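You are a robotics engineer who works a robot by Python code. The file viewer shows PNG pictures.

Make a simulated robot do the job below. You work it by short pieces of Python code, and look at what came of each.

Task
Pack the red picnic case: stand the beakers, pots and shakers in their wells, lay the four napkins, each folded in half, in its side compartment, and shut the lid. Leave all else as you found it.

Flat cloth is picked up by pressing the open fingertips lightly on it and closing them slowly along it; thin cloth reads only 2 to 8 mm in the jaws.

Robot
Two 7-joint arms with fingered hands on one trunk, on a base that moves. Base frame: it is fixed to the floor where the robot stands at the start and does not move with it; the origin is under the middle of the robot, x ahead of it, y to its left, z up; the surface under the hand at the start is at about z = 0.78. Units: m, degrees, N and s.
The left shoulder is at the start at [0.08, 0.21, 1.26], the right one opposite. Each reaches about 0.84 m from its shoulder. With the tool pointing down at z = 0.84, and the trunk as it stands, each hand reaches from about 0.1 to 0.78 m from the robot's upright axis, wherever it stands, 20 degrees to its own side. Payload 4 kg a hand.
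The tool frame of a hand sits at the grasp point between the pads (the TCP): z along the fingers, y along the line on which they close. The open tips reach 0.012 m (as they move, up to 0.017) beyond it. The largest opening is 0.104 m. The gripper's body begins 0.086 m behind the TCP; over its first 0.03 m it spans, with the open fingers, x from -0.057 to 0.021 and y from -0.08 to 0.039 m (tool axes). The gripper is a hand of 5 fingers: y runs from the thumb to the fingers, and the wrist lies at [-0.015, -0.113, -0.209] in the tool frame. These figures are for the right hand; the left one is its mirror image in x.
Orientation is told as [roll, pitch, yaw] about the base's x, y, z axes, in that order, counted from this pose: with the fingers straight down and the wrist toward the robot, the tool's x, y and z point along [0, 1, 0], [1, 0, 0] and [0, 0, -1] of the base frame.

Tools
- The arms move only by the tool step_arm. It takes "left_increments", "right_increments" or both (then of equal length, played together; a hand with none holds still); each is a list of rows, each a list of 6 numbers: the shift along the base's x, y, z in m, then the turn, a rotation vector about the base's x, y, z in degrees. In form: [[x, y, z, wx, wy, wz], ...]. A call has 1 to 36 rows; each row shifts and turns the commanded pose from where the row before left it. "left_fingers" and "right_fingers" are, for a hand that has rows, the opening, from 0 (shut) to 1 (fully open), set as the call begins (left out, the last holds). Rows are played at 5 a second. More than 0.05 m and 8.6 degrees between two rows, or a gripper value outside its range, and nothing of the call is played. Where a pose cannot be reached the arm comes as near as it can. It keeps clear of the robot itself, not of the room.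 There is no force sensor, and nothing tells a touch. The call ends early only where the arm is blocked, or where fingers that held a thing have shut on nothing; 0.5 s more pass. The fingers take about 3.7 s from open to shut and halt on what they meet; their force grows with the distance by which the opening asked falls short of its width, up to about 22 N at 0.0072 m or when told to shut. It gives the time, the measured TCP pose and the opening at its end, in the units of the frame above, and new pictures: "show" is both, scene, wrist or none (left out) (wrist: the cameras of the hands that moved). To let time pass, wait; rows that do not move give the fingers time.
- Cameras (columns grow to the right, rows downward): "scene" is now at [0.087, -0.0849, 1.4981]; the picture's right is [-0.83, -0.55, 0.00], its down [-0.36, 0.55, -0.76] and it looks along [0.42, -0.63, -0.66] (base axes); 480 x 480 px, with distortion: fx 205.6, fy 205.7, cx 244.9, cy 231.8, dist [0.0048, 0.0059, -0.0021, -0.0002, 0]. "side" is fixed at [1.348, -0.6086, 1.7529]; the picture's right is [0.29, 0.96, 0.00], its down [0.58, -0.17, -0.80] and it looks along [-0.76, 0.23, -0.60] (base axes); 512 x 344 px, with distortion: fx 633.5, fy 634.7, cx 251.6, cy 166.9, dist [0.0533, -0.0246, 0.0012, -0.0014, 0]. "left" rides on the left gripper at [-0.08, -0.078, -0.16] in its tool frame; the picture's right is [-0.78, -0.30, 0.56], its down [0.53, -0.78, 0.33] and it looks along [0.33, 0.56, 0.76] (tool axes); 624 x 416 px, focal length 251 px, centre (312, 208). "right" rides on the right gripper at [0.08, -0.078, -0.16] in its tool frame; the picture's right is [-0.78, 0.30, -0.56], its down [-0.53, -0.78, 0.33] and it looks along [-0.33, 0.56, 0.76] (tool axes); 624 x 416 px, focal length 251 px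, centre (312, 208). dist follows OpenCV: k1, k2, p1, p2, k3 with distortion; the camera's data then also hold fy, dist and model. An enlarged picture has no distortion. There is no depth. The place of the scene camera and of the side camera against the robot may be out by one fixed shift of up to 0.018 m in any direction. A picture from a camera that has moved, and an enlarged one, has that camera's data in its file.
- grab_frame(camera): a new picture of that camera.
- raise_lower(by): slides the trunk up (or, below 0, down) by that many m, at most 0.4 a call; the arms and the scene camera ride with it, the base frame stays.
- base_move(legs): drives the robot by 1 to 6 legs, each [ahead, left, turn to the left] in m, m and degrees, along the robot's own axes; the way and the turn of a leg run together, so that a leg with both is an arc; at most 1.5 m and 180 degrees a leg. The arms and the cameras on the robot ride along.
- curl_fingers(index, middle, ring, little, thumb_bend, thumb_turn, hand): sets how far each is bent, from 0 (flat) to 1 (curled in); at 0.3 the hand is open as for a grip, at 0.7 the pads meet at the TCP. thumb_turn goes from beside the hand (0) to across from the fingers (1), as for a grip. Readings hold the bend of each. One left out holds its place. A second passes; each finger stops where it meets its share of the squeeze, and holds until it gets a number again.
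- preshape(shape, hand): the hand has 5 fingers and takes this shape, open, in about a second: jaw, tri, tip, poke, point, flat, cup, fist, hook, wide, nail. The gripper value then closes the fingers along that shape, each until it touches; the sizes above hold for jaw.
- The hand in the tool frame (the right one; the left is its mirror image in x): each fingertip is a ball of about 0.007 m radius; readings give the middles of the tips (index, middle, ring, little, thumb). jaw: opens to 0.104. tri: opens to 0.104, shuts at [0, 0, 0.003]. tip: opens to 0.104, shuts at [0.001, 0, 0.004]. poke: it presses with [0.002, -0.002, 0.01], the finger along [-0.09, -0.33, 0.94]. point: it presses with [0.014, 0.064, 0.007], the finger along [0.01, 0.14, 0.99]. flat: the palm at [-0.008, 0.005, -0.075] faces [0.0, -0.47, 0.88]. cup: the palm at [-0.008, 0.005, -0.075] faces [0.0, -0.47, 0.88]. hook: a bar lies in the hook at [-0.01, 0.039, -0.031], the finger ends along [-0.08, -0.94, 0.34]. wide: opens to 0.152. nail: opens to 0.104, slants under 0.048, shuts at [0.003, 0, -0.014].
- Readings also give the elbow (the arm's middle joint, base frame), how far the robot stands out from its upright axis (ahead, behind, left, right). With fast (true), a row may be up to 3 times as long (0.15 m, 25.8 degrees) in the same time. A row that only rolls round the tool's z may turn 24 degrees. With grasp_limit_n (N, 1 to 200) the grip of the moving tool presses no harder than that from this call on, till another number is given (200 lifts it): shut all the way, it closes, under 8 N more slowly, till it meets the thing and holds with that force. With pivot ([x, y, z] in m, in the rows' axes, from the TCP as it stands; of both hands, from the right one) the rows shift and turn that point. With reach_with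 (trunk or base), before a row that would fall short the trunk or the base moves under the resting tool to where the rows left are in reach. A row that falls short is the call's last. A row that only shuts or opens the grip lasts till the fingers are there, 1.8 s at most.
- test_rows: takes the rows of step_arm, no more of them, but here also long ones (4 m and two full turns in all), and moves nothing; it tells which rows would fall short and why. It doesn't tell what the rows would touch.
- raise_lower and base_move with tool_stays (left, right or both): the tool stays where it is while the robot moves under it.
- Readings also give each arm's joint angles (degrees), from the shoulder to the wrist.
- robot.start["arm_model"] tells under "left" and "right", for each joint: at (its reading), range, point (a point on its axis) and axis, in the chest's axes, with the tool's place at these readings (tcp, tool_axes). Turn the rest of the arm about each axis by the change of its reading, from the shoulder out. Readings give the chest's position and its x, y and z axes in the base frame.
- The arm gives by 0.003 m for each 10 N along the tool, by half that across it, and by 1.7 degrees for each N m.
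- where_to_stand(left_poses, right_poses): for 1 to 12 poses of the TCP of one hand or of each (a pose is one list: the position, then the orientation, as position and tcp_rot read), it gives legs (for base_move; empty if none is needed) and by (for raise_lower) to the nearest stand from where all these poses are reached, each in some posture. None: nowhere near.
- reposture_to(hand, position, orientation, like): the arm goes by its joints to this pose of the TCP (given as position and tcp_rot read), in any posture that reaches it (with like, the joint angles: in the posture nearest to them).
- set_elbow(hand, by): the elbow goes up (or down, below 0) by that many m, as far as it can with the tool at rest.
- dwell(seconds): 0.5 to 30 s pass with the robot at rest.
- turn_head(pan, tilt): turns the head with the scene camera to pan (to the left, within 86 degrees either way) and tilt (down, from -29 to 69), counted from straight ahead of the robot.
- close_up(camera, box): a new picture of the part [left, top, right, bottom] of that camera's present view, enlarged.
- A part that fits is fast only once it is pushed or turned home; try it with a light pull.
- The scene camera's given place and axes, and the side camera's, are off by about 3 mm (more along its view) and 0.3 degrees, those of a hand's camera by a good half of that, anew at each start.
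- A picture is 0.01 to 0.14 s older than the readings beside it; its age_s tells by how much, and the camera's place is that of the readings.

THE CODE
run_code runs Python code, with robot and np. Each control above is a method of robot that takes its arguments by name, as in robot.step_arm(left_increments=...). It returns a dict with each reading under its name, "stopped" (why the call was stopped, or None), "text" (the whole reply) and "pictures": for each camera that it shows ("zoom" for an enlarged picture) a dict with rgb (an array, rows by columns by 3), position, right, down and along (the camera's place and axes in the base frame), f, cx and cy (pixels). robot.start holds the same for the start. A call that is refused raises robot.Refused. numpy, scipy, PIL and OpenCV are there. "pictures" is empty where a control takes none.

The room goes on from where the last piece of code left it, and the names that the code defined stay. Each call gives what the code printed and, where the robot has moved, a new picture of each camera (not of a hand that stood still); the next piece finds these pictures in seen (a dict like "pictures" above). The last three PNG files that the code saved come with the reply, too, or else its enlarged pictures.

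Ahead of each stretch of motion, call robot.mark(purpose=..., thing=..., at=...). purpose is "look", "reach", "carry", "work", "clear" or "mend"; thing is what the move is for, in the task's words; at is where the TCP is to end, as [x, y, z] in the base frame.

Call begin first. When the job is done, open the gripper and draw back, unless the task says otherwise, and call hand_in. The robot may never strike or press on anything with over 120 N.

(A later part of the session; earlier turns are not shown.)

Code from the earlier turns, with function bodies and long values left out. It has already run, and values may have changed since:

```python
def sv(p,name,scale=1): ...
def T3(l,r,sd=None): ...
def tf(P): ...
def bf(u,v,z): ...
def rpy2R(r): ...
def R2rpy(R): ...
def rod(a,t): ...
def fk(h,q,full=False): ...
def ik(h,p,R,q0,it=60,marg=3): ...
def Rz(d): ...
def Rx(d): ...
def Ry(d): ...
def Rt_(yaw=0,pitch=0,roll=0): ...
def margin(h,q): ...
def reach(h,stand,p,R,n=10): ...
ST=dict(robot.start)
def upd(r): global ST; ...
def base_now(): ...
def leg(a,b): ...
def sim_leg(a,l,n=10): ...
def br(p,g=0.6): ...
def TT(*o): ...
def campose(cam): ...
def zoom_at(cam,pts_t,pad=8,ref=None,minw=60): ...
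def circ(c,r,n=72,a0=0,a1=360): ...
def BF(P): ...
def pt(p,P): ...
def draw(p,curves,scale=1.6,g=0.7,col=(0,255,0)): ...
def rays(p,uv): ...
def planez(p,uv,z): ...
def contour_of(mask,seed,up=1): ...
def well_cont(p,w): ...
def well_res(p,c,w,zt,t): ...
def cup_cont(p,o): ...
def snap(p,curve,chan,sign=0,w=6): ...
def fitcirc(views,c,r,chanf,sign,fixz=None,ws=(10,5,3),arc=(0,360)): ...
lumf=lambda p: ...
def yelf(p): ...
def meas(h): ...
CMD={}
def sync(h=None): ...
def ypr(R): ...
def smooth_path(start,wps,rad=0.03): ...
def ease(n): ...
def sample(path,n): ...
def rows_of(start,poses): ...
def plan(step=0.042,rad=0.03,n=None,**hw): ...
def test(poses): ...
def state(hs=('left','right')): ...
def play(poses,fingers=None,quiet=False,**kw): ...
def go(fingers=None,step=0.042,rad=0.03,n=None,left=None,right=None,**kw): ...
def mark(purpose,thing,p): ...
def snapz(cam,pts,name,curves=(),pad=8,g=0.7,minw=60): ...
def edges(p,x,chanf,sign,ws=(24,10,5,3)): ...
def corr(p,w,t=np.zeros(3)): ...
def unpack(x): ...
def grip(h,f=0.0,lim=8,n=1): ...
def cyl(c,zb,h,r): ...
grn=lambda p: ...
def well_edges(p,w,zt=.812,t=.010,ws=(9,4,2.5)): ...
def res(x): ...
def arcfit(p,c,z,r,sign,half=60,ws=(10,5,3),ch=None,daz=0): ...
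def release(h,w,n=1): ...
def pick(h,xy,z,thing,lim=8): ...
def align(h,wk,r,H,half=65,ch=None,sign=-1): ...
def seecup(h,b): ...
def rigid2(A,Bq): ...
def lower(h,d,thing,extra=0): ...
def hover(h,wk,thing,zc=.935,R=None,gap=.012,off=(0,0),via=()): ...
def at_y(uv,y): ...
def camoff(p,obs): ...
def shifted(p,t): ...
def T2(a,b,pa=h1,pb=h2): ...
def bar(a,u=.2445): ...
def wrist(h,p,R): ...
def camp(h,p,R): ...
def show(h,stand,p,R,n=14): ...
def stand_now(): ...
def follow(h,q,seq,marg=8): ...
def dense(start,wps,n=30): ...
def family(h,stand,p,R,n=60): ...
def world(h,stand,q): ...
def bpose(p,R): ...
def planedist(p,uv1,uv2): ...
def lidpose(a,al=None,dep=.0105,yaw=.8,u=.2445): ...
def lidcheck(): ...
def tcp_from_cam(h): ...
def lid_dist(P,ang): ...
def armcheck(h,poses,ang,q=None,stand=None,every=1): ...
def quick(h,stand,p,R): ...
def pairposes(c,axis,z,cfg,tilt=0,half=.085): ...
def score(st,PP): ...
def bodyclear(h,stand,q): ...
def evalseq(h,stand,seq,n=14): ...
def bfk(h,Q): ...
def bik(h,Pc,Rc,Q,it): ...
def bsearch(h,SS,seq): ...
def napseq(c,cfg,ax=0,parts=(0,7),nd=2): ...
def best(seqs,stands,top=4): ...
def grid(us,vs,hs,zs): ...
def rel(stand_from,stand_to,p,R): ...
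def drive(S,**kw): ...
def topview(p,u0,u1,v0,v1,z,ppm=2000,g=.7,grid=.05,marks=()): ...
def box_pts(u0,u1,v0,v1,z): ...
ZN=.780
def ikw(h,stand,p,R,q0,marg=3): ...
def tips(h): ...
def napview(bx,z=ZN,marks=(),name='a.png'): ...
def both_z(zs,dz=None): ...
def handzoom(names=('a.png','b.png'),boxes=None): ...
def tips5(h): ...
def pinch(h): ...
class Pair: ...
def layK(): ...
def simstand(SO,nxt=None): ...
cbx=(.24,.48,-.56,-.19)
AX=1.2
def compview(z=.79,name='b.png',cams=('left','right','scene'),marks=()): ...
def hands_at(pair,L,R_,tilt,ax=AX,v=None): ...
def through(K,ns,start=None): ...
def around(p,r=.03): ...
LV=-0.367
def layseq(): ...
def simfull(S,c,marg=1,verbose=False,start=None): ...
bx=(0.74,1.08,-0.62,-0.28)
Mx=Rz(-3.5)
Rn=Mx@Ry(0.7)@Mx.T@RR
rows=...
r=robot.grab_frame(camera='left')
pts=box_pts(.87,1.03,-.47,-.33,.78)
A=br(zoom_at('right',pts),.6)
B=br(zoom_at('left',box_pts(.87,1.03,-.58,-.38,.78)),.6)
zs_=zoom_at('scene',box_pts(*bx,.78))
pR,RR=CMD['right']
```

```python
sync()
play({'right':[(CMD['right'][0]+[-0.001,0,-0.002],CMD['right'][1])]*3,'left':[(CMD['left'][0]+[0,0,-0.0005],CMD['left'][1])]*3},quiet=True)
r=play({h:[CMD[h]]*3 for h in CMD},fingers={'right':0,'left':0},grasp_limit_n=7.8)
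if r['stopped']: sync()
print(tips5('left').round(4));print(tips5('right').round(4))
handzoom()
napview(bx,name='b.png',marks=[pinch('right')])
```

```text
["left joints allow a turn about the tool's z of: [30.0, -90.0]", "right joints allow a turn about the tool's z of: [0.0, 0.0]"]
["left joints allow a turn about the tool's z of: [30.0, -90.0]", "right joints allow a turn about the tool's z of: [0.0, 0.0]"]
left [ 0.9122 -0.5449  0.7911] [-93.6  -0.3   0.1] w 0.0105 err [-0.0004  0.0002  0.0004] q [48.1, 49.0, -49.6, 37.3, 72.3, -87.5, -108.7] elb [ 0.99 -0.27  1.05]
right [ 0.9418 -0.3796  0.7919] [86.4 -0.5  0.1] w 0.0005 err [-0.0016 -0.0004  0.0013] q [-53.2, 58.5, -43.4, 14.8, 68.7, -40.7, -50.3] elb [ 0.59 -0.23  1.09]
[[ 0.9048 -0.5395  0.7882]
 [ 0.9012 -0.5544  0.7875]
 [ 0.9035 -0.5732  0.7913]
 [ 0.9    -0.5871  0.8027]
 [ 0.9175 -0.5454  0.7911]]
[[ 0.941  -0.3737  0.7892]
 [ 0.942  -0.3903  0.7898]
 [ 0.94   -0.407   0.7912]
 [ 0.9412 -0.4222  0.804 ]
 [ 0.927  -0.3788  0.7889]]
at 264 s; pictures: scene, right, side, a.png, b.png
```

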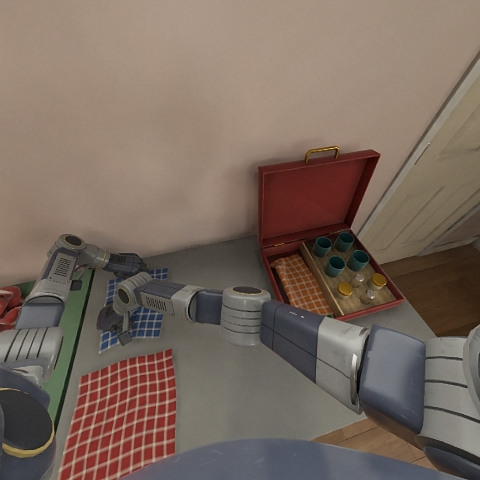

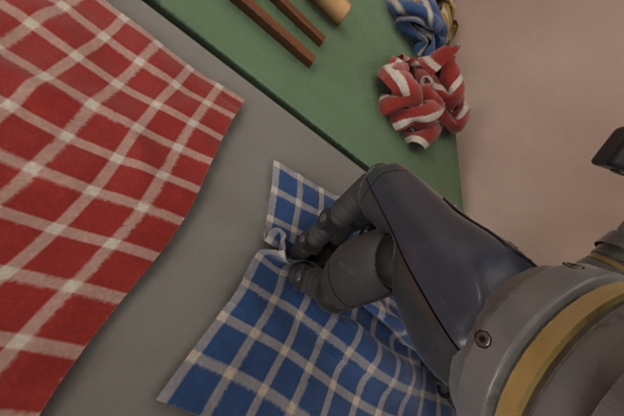

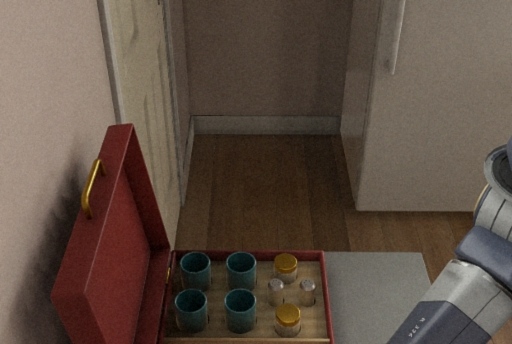

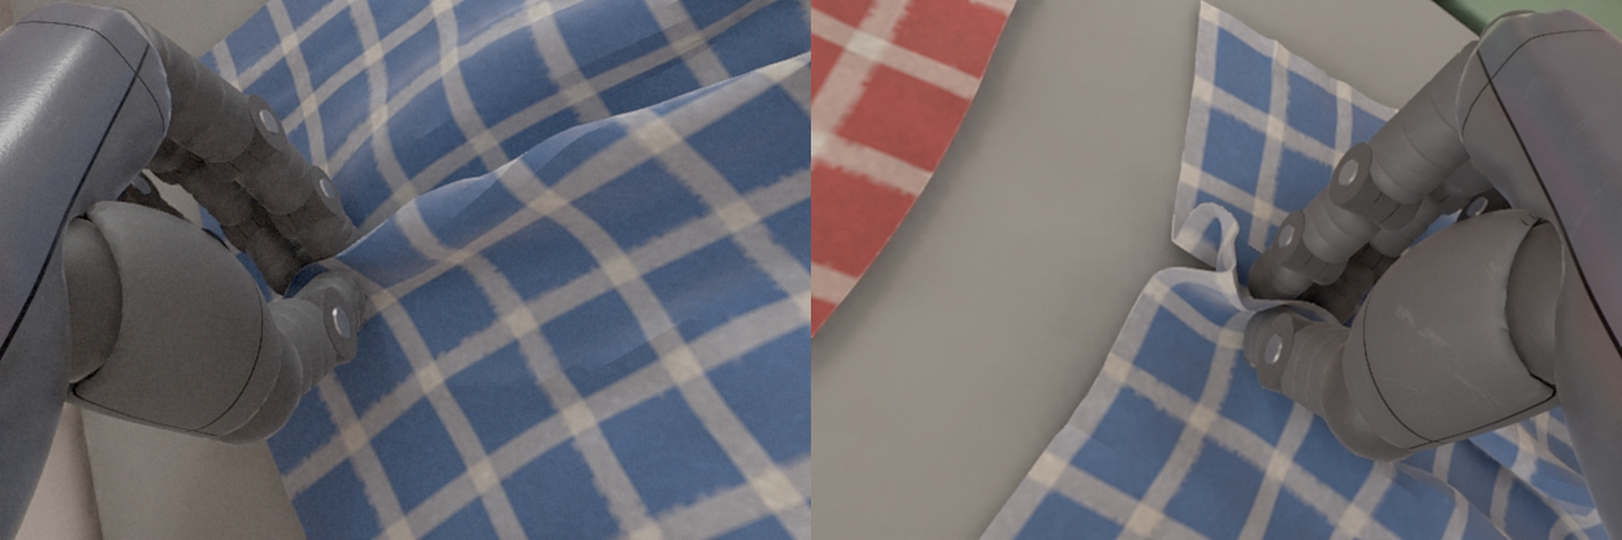

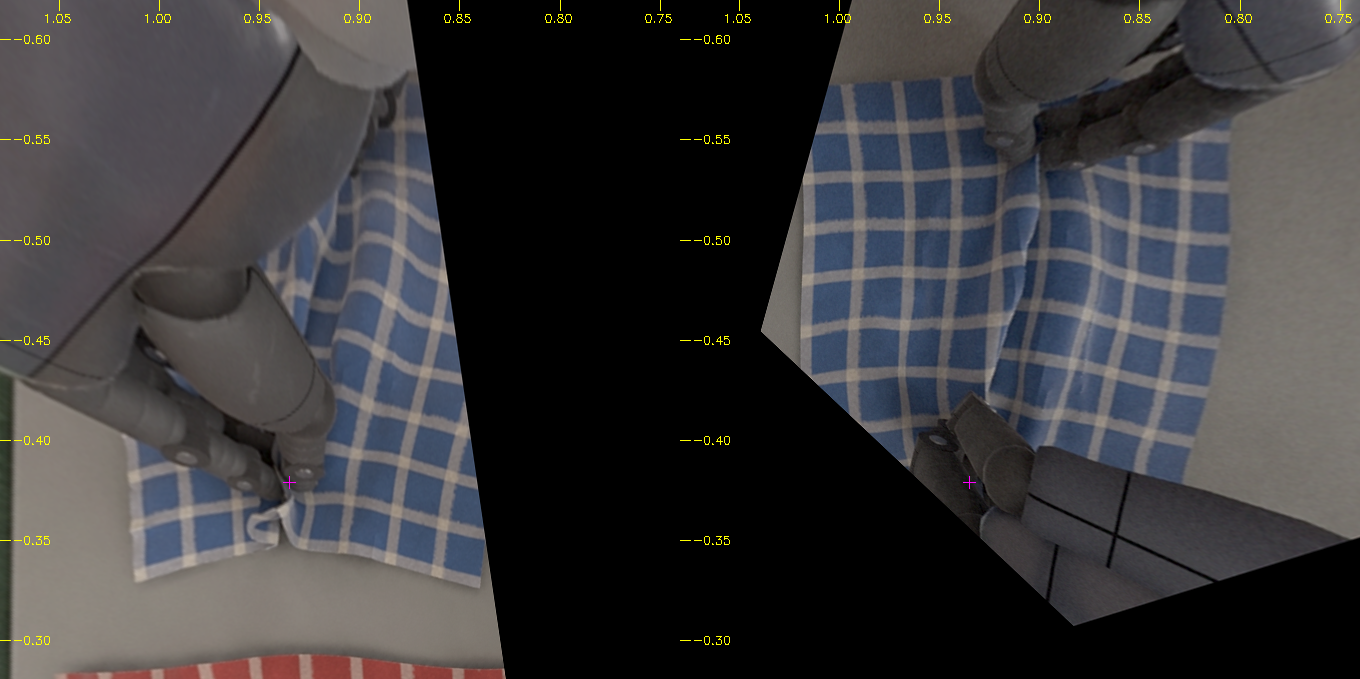

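```python
mark('carry','blue napkin',(0.385,-0.283,0.85))
r=play(both_z([0.7905,0.794,0.800,0.808,0.818,0.830,0.845]),fingers={'left':0,'right':0},grasp_limit_n=14)
if r['stopped']: sync()
print(ST['right_fingertips'],ST['left_fingertips'])
handzoom()
```

```text
["left joints allow a turn about the tool's z of: [70.0, -90.0]", "right joints allow a turn about the tool's z of: [70.0, -20.0]"]
left [ 0.9127 -0.5455  0.8446] [-93.6  -0.3   0.1] w 0.0057 err [ 0.0001 -0.0004 -0.0004] q [51.3, 49.9, -48.6, 47.8, 71.7, -93.9, -101.0] elb [ 1.   -0.27  1.06]
right [ 0.9417 -0.3791  0.8445] [86.4 -0.6  0.1] w 0.0 err [-0.0018  0.0002 -0.0005] q [-46.5, 57.5, -47.4, 31.3, 60.8, -48.2, -36.9] elb [ 0.56 -0.24  1.09]
[[0.0092, -0.0007, 0.0028], [-0.0107, -0.001, 0.0022], [-0.0275, -0.0001, -0.0003], [-0.0425, 0.0022, -0.0122], [-0.0011, -0.01, 0.0031]] [[-0.0054, 0.0088, 0.0046], [0.0109, 0.0066, 0.0017], [0.0282, 0.0033, 0.0008], [0.0436, 0.0055, -0.0117], [-0.001, -0.003, 0.0002]]
at 267 s; pictures: scene, right, left, side, a.png
```

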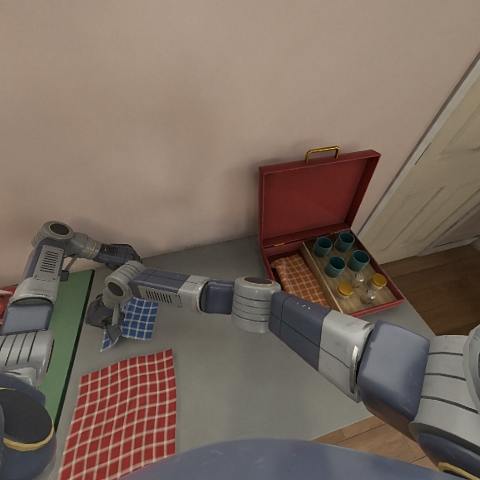

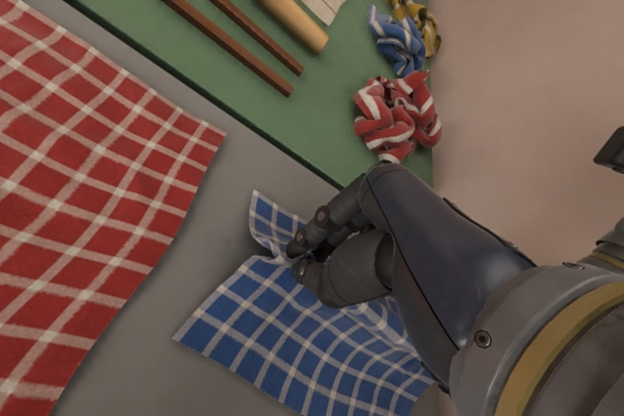

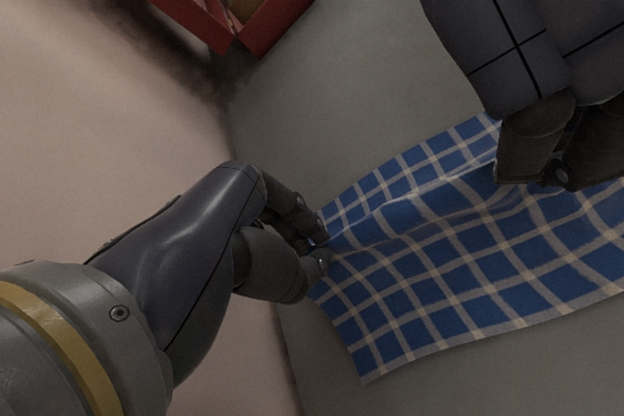

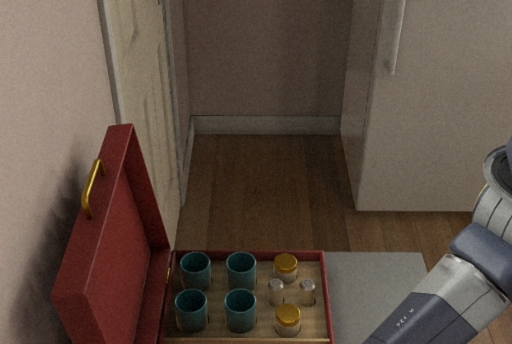

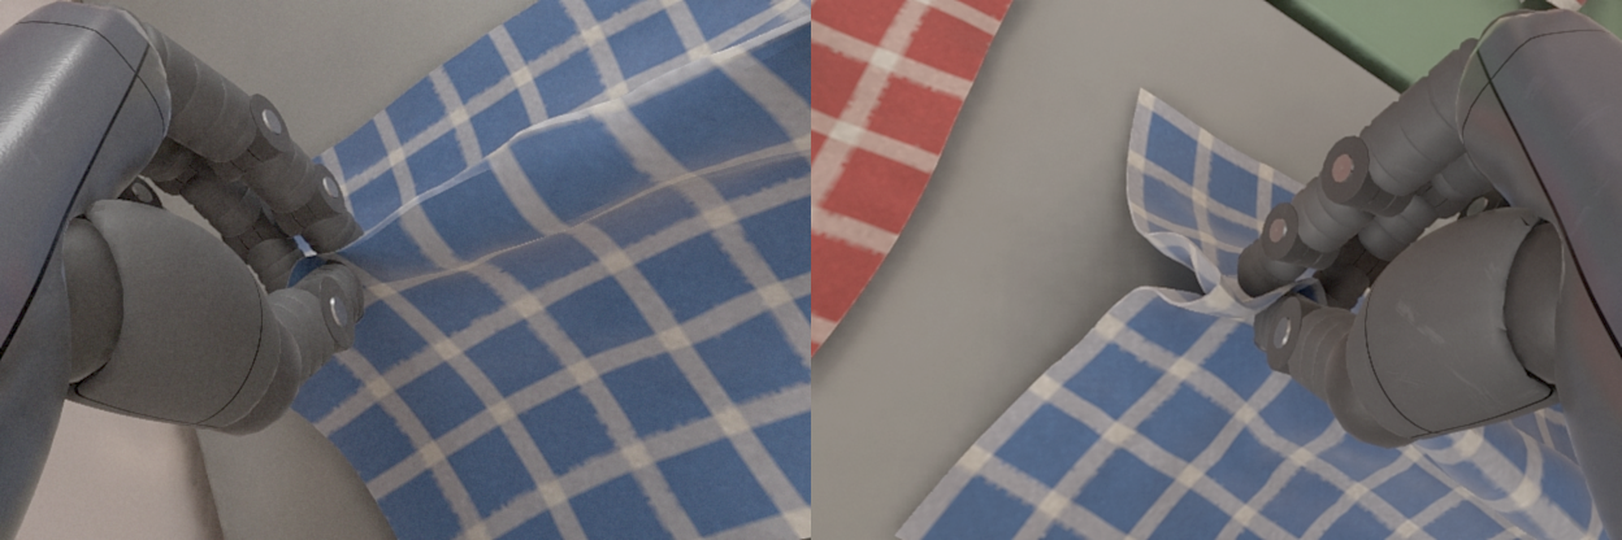

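```python
PR=Pair()
c0=PR.cur[0]
W=[((c0[0]-0.005,c0[1],0.935),PR.cur[1],0),((0.70,-0.43,0.955),-2,2),((0.52,-0.385,0.972),AX,6)]
pl=PR.path(W,step=.03,rad=.05);print(len(pl['left']),test(pl))
```

```text
pair [ 0.9243 -0.462   0.845 ] -9.3 0.168
18 every row is in reach
left fingertips at the last pose, as now bent (base frame): [[0.874, -0.56, 0.969], [0.873, -0.577, 0.971], [0.873, -0.595, 0.972], [0.87, -0.609, 0.984], [0.885, -0.567, 0.972]]
right fingertips at the last pose, as now bent (base frame): [[0.929, -0.396, 0.969], [0.927, -0.416, 0.969], [0.924, -0.431, 0.971], [0.925, -0.447, 0.983], [0.919, -0.404, 0.971]]
at 267 s; pictures: scene, side
```

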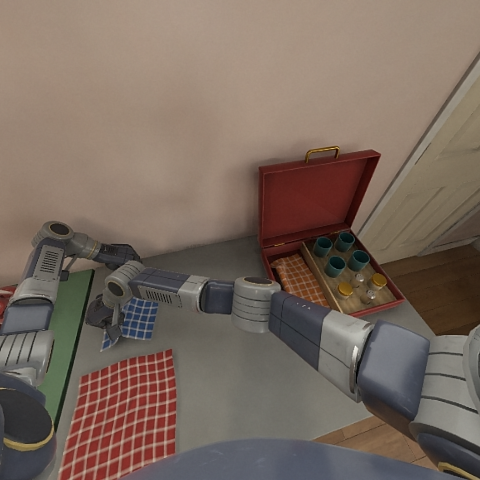

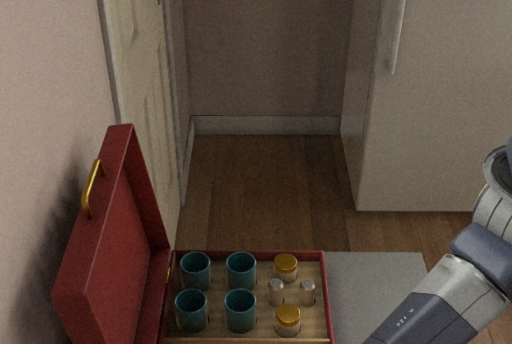

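```python
W2=W+[((0.40,LV,0.972),AX,14),((0.282,LV,0.94),AX,22),((0.283,LV,0.91),AX,22),((0.383,LV,0.85),AX,25),((0.44,LV,0.93),AX,25)]
pl2=PR.path(W2,step=.045,rad=.02);tx=test(pl2);print(len(pl2['left']),tx.split('\n')[0])
assert 'every row' in tx
PR.go(W,step=.03,rad=.05)
a=campose('left');b=campose('right')
zs_=zoom_at('scene',box_pts(.47,.56,-.33,-.22,.84)+box_pts(.47,.56,-.33,-.22,.96))
zr_=robot.close_up(camera='right',box=[195,205,315,285])['pictures']['zoom']
zl_=robot.close_up(camera='left',box=[294,230,444,330])['pictures']['zoom']
sv(br(zs_),'a.png',1.5);sv(br(zr_),'b.png',1.5);sv(br(zl_),'c.png',1.5)
```

```text
24 every row is in reach
["left joints allow a turn about the tool's z of: [140.0, -100.0]", "right joints allow a turn about the tool's z of: [230.0, -170.0]"]
left [ 0.5222 -0.469   0.9724] [-83.   -6.4  -0.3] w 0.0055 err [-0.0013 -0.0001  0.0006] q [17.4, 45.0, -52.9, 86.7, 59.2, -74.7, -29.3] elb [ 0.88 -0.31  1.04]
right [ 0.522  -0.2997  0.9718] [96.9  5.3  0.8] w 0.0 err [-0.0016  0.0005  0.0003] q [40.4, 37.6, -66.0, 113.2, 70.0, -104.6, -48.9] elb [ 0.28 -0.14  1.02]
at 272 s; pictures: scene, right, left, side, a.png, b.png, c.png
```

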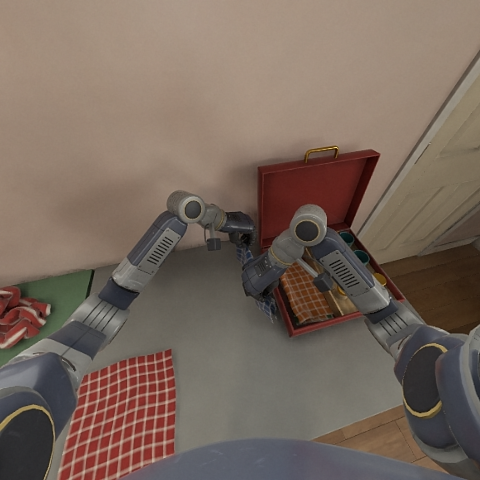

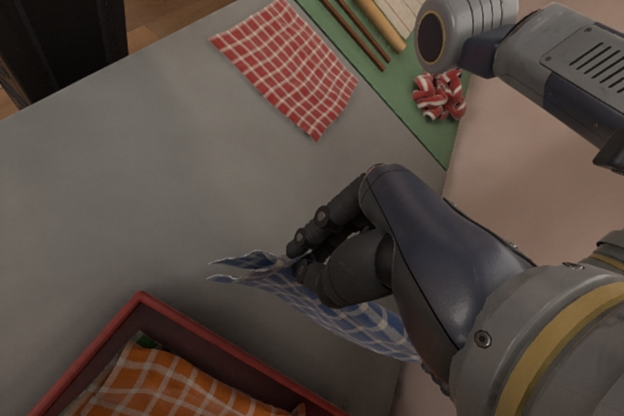

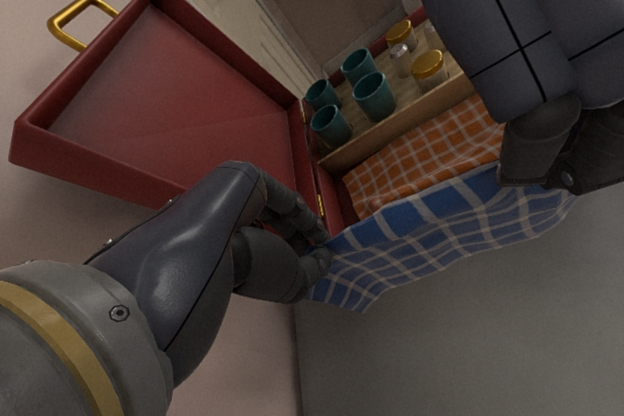

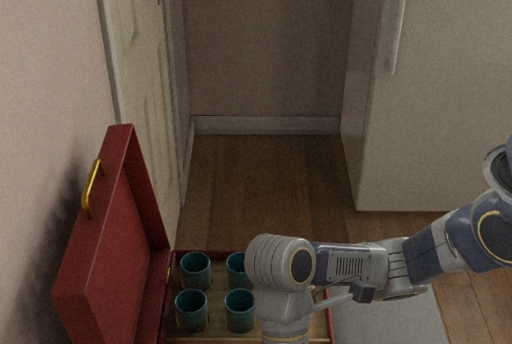

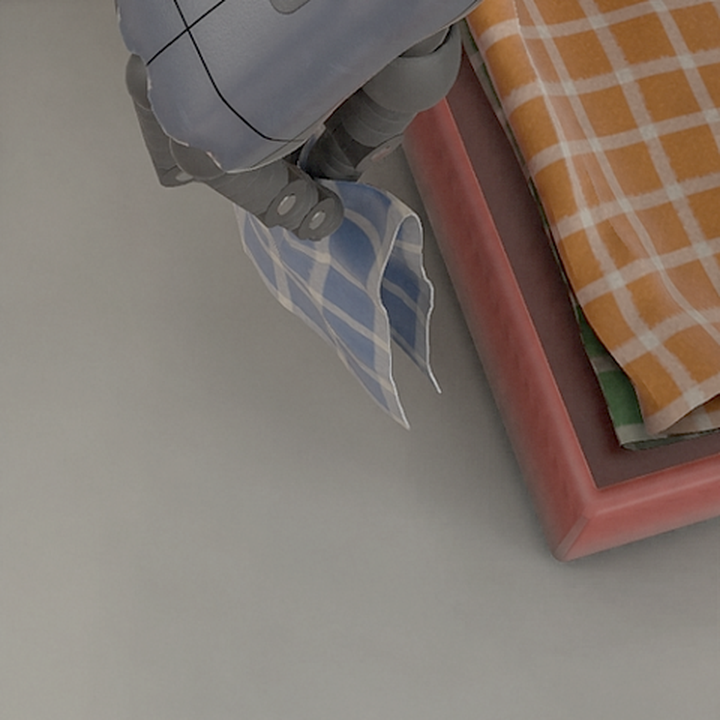

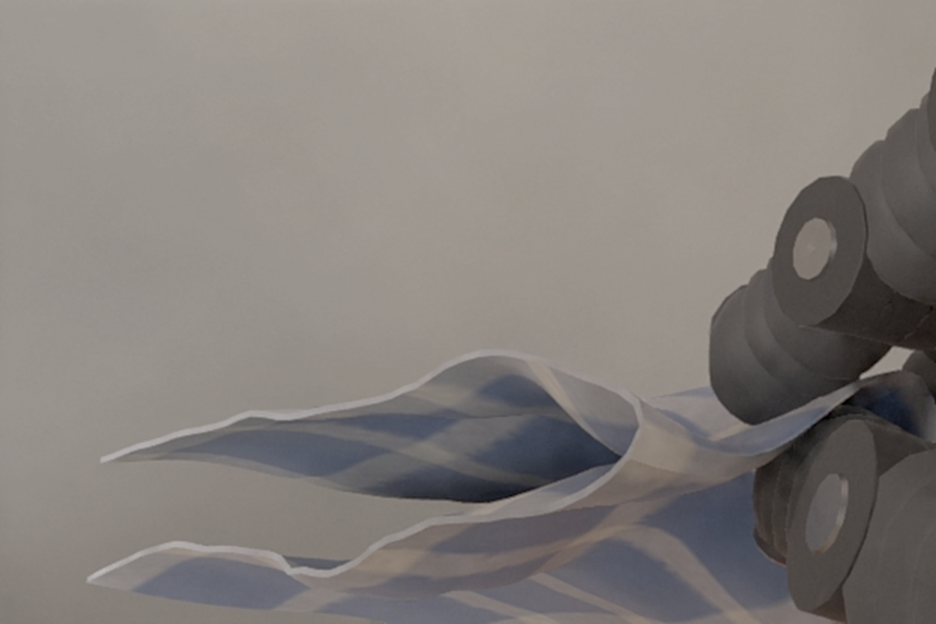

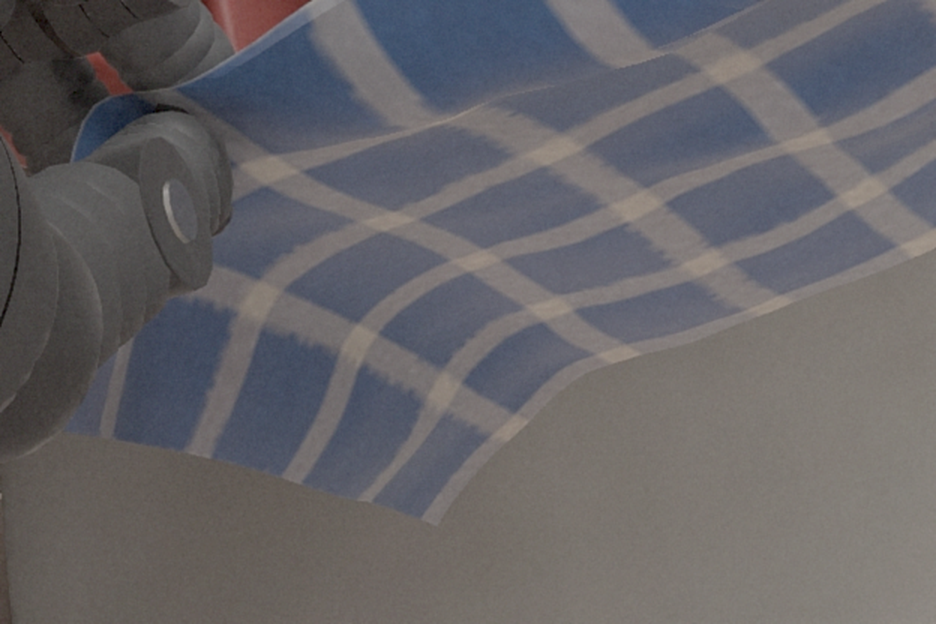

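```python
for a,b in [((408,428),(102,461)),((440,392),(89,580))]:
    print(TT((zs_,a[0]/1.5,a[1]/1.5),(zr_,b[0]/1.5,b[1]/1.5)))
pts=box_pts(.26,.44,-.53,-.21,.79)+box_pts(.26,.44,-.53,-.21,.84)
zc=zoom_at('scene',pts);zcl=zoom_at('left',pts);zcr=zoom_at('right',pts)
sv(np.hstack([topview(p,*cbx,.80,ppm=1800) for p in (zcl,zcr,zc)]),'a.png')
```

```text
(array([ 0.494 , -0.2569,  0.8742]), [0.0027, 0.0027])
(array([ 0.4814, -0.2638,  0.8771]), [0.0025, 0.0025])
at 272 s; pictures: a.png
```

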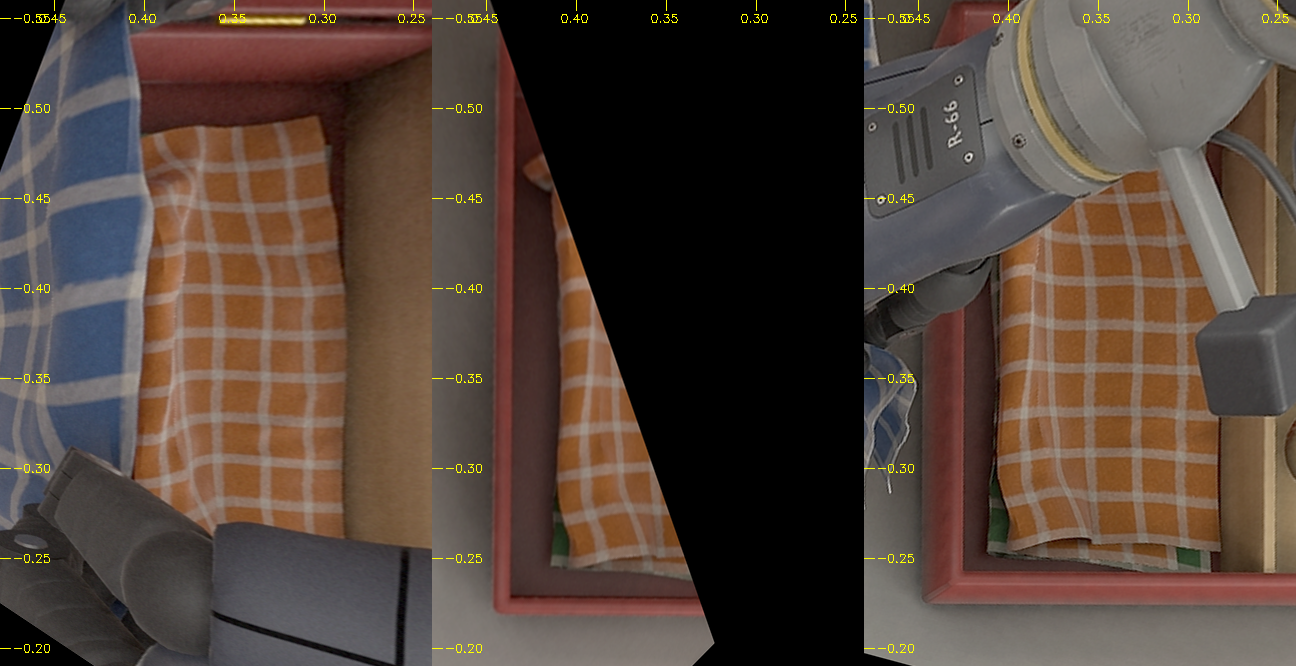

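```python
PR.go([((0.41,LV,0.970),AX,12),((0.345,LV,0.938),AX,17),((0.300,LV,0.924),AX,20)],step=.024,rad=.04)
compview(z=.81)
zl_=robot.close_up(camera='left',box=[300,160,624,376])['pictures']['zoom']
zr_=robot.close_up(camera='right',box=[150,190,450,390])['pictures']['zoom']
sv(np.vstack([br(zl_,.6),br(zr_,.6)]),'a.png',1.4)
```

```text
["left joints allow a turn about the tool's z of: [40.0, -100.0]", "right joints allow a turn about the tool's z of: [180.0, -160.0]"]
left [ 0.3039 -0.4514  0.9234] [-82.9 -20.1  -2. ] w 0.0055 err [ 0.0005 -0.0005 -0.    ] q [-16.3, 50.4, -47.0, 52.0, 65.2, -40.5, -35.5] elb [ 0.75 -0.31  1.06]
right [ 0.3024 -0.2823  0.9222] [97.1 19.1  2.4] w 0.0 err [-0.001  -0.0001  0.    ] q [77.2, 56.1, -87.8, 105.9, 75.7, -99.4, -77.8] elb [ 0.18 -0.03  1.09]
at 275 s; pictures: scene, right, left, side, b.png, a.png
```

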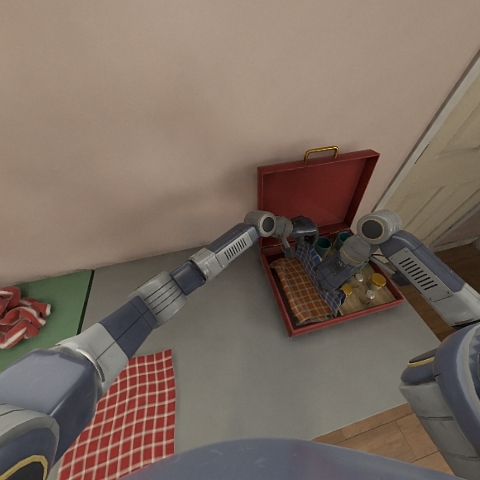

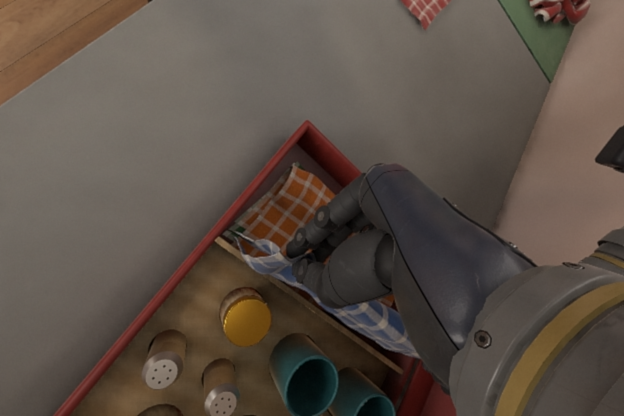

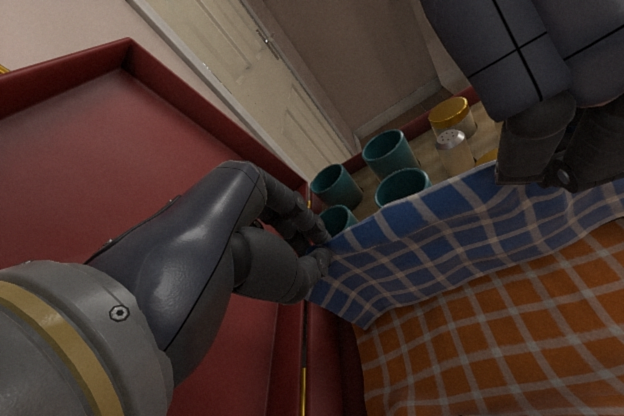

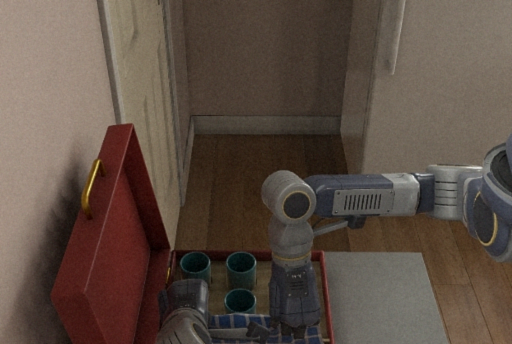

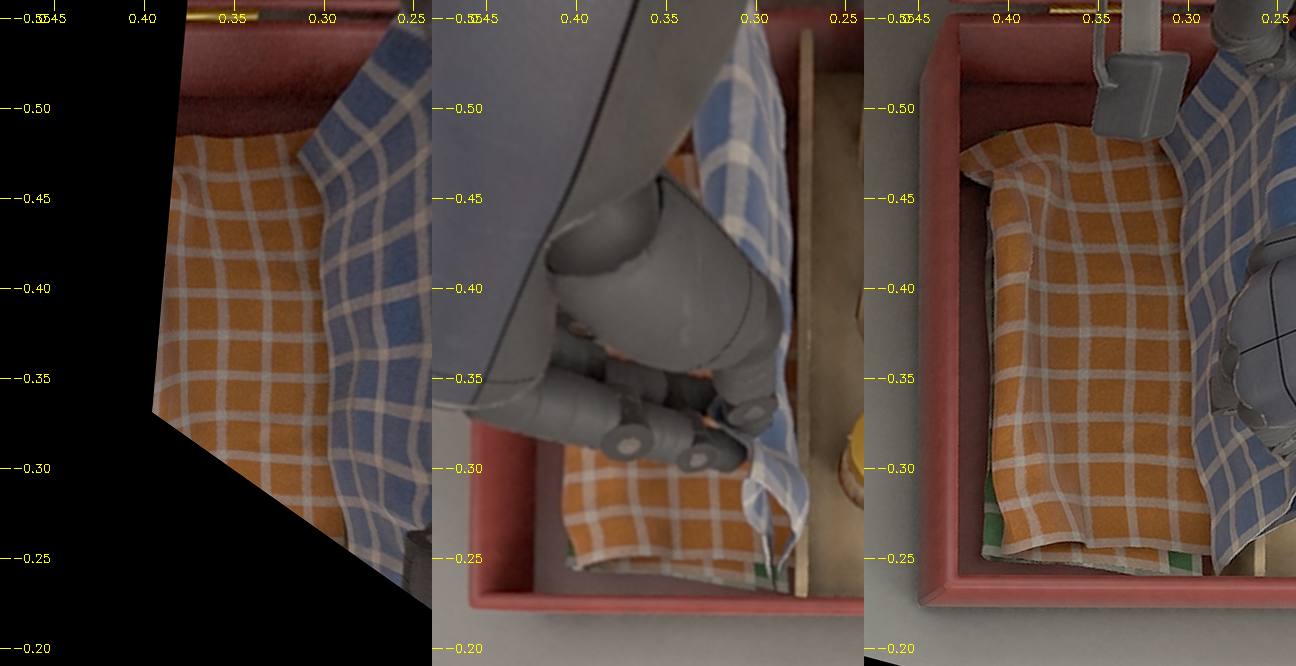

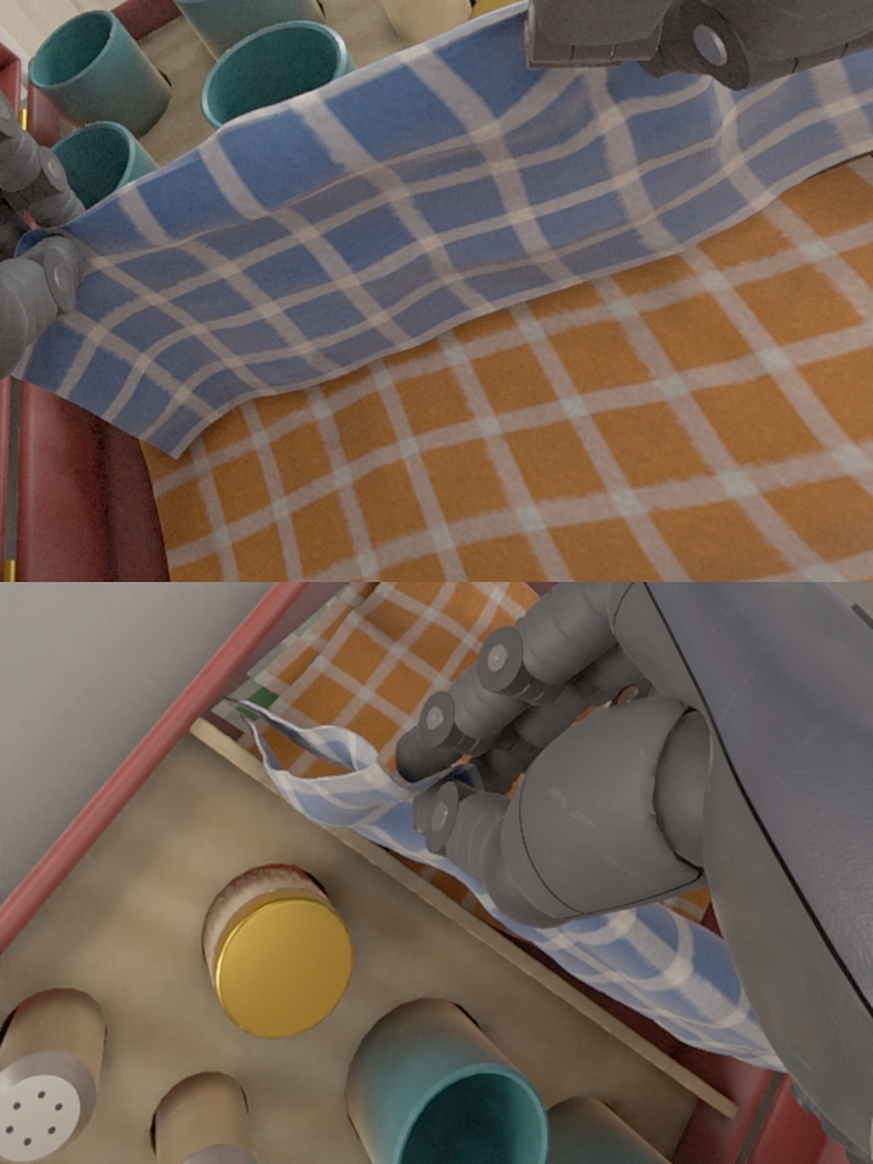

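```python
K=[hands_at(PR,(0.289,0.919),(0.295,0.919),21),hands_at(PR,(0.297,0.903),(0.301,0.903),22),hands_at(PR,(0.311,0.888),(0.313,0.888),22),hands_at(PR,(0.333,0.870),(0.333,0.871),23),hands_at(PR,(0.356,0.856),(0.355,0.859),24)]
play(through(K,[2,2,2,2,2]))
compview(z=.80)
zl_=robot.close_up(camera='left',box=[300,160,624,376])['pictures']['zoom']
zr_=robot.close_up(camera='right',box=[150,190,450,390])['pictures']['zoom']
sv(np.vstack([br(zl_,.6),br(zr_,.6)]),'a.png',1.4)
```

```text
["left joints allow a turn about the tool's z of: [50.0, -100.0]", "right joints allow a turn about the tool's z of: [90.0, -170.0]"]
left [ 0.3592 -0.4512  0.8557] [-82.4 -24.   -2.4] w 0.0055 err [-0.0002 -0.0003  0.0004] q [-8.2, 38.0, -45.7, 54.7, 74.3, -36.8, -55.2] elb [ 0.8  -0.28  1.01]
right [ 0.3575 -0.2819  0.8578] [97.4 22.9  2.3] w 0.0 err [-0.0007  0.0003  0.001 ] q [73.7, 48.3, -100.2, 106.5, 61.3, -90.9, -70.4] elb [ 0.2  -0.04  1.06]
at 278 s; pictures: scene, right, left, side, b.png, a.png
```

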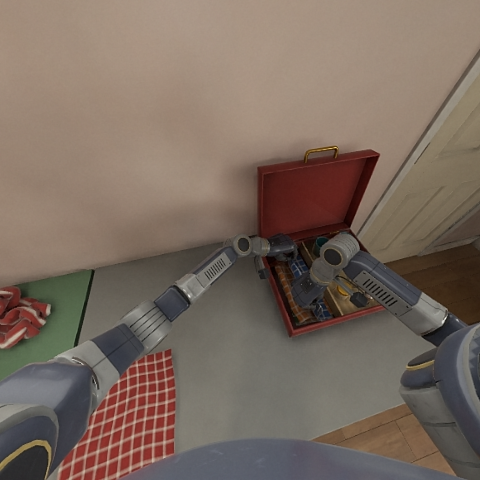

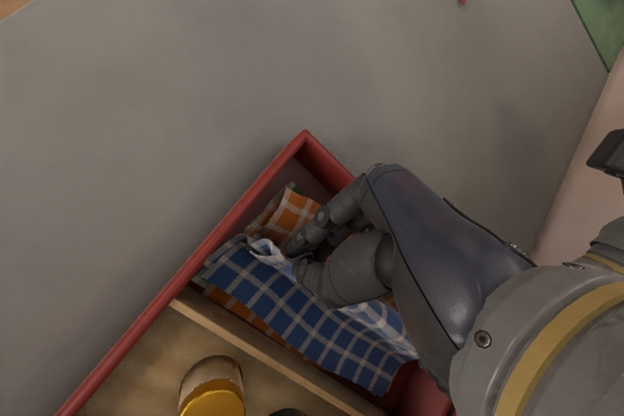

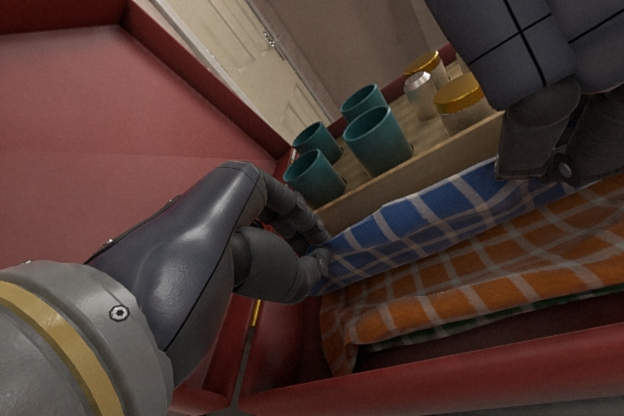

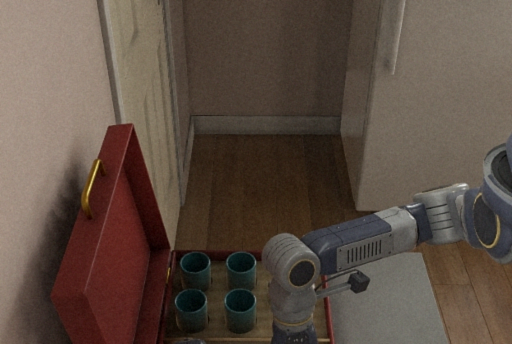

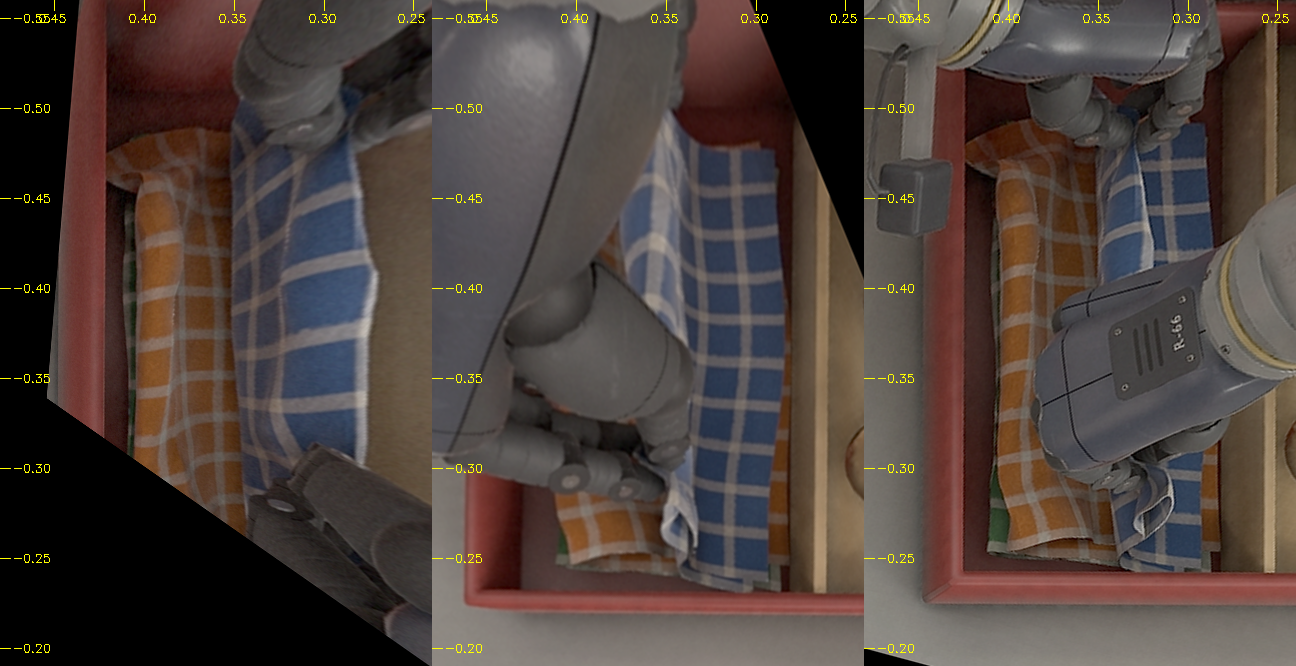

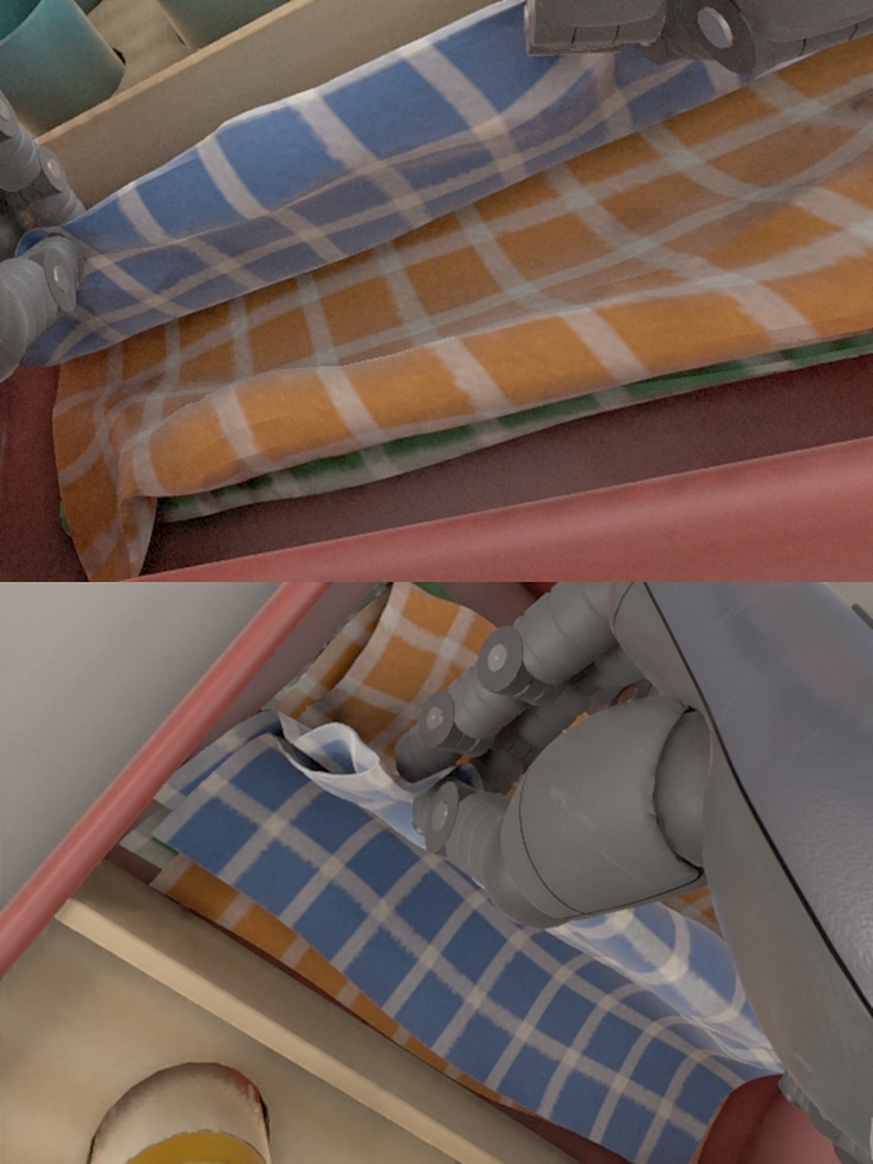

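```python
K=[hands_at(PR,(0.372,0.847),(0.369,0.852),25),hands_at(PR,(0.385,0.842),(0.380,0.850),25)]
play(through(K,[2,2]))
mark('clear','blue napkin',(0.44,-0.28,0.93))
r=play({h:[CMD[h]] for h in ('left','right')},fingers={'left':0.027/0.104,'right':0.025/0.104})
if r['stopped']: sync()
d=[(0.006,0.006),(0.013,0.016),(0.022,0.032),(0.033,0.053),(0.045,0.072),(0.053,0.082)]
play({h:[(CMD[h][0]+[a,0,b],CMD[h][1]) for a,b in d] for h in ('left','right')})
a=campose('left');b=campose('right')
sv(np.vstack([br(a,.7),br(b,.7)]),'a.png')
compview(z=.803)
```

```text
["left joints allow a turn about the tool's z of: [60.0, -110.0]", "right joints allow a turn about the tool's z of: [80.0, -170.0]"]
left [ 0.3884 -0.4514  0.842 ] [-82.4 -24.9  -2.4] w 0.0055 err [ 0.     -0.0005  0.0007] q [-3.4, 33.4, -44.8, 57.5, 75.9, -38.8, -61.3] elb [ 0.82 -0.26  1.  ]
right [ 0.3823 -0.2821  0.8485] [97.5 24.   2.5] w 0.0 err [-0.0009  0.0001  0.0008] q [70.3, 46.0, -102.0, 106.9, 57.4, -90.0, -65.7] elb [ 0.21 -0.06  1.06]
["left joints allow a turn about the tool's z of: [60.0, -110.0]", "right joints allow a turn about the tool's z of: [80.0, -170.0]"]
left [ 0.3883 -0.4515  0.8421] [-82.4 -24.9  -2.4] w 0.027 err [-0.0001 -0.0006  0.0008] q [-3.5, 33.4, -44.8, 57.5, 75.9, -38.8, -61.2] elb [ 0.82 -0.26  1.  ]
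right [ 0.3821 -0.2822  0.8486] [97.4 24.   2.5] w 0.0243 err [-0.0011  0.      0.0009] q [70.4, 46.1, -102.0, 106.8, 57.5, -90.0, -65.8] elb [ 0.21 -0.05  1.06]
["left joints allow a turn about the tool's z of: [140.0, -110.0]", "right joints allow a turn about the tool's z of: [130.0, -170.0]"]
left [ 0.4409 -0.4519  0.9229] [-82.4 -25.   -2.5] w 0.027 err [-0.0005 -0.001  -0.0004] q [8.8, 30.9, -45.6, 78.1, 65.2, -53.1, -47.4] elb [ 0.85 -0.25  0.99]
right [ 0.4348 -0.282   0.9298] [97.4 24.   2.5] w 0.0245 err [-0.0014  0.0002  0.0001] q [54.7, 52.7, -90.1, 116.0, 66.9, -98.4, -47.2] elb [ 0.2  -0.12  1.08]
at 283 s; pictures: scene, right, left, side, a.png, b.png
```

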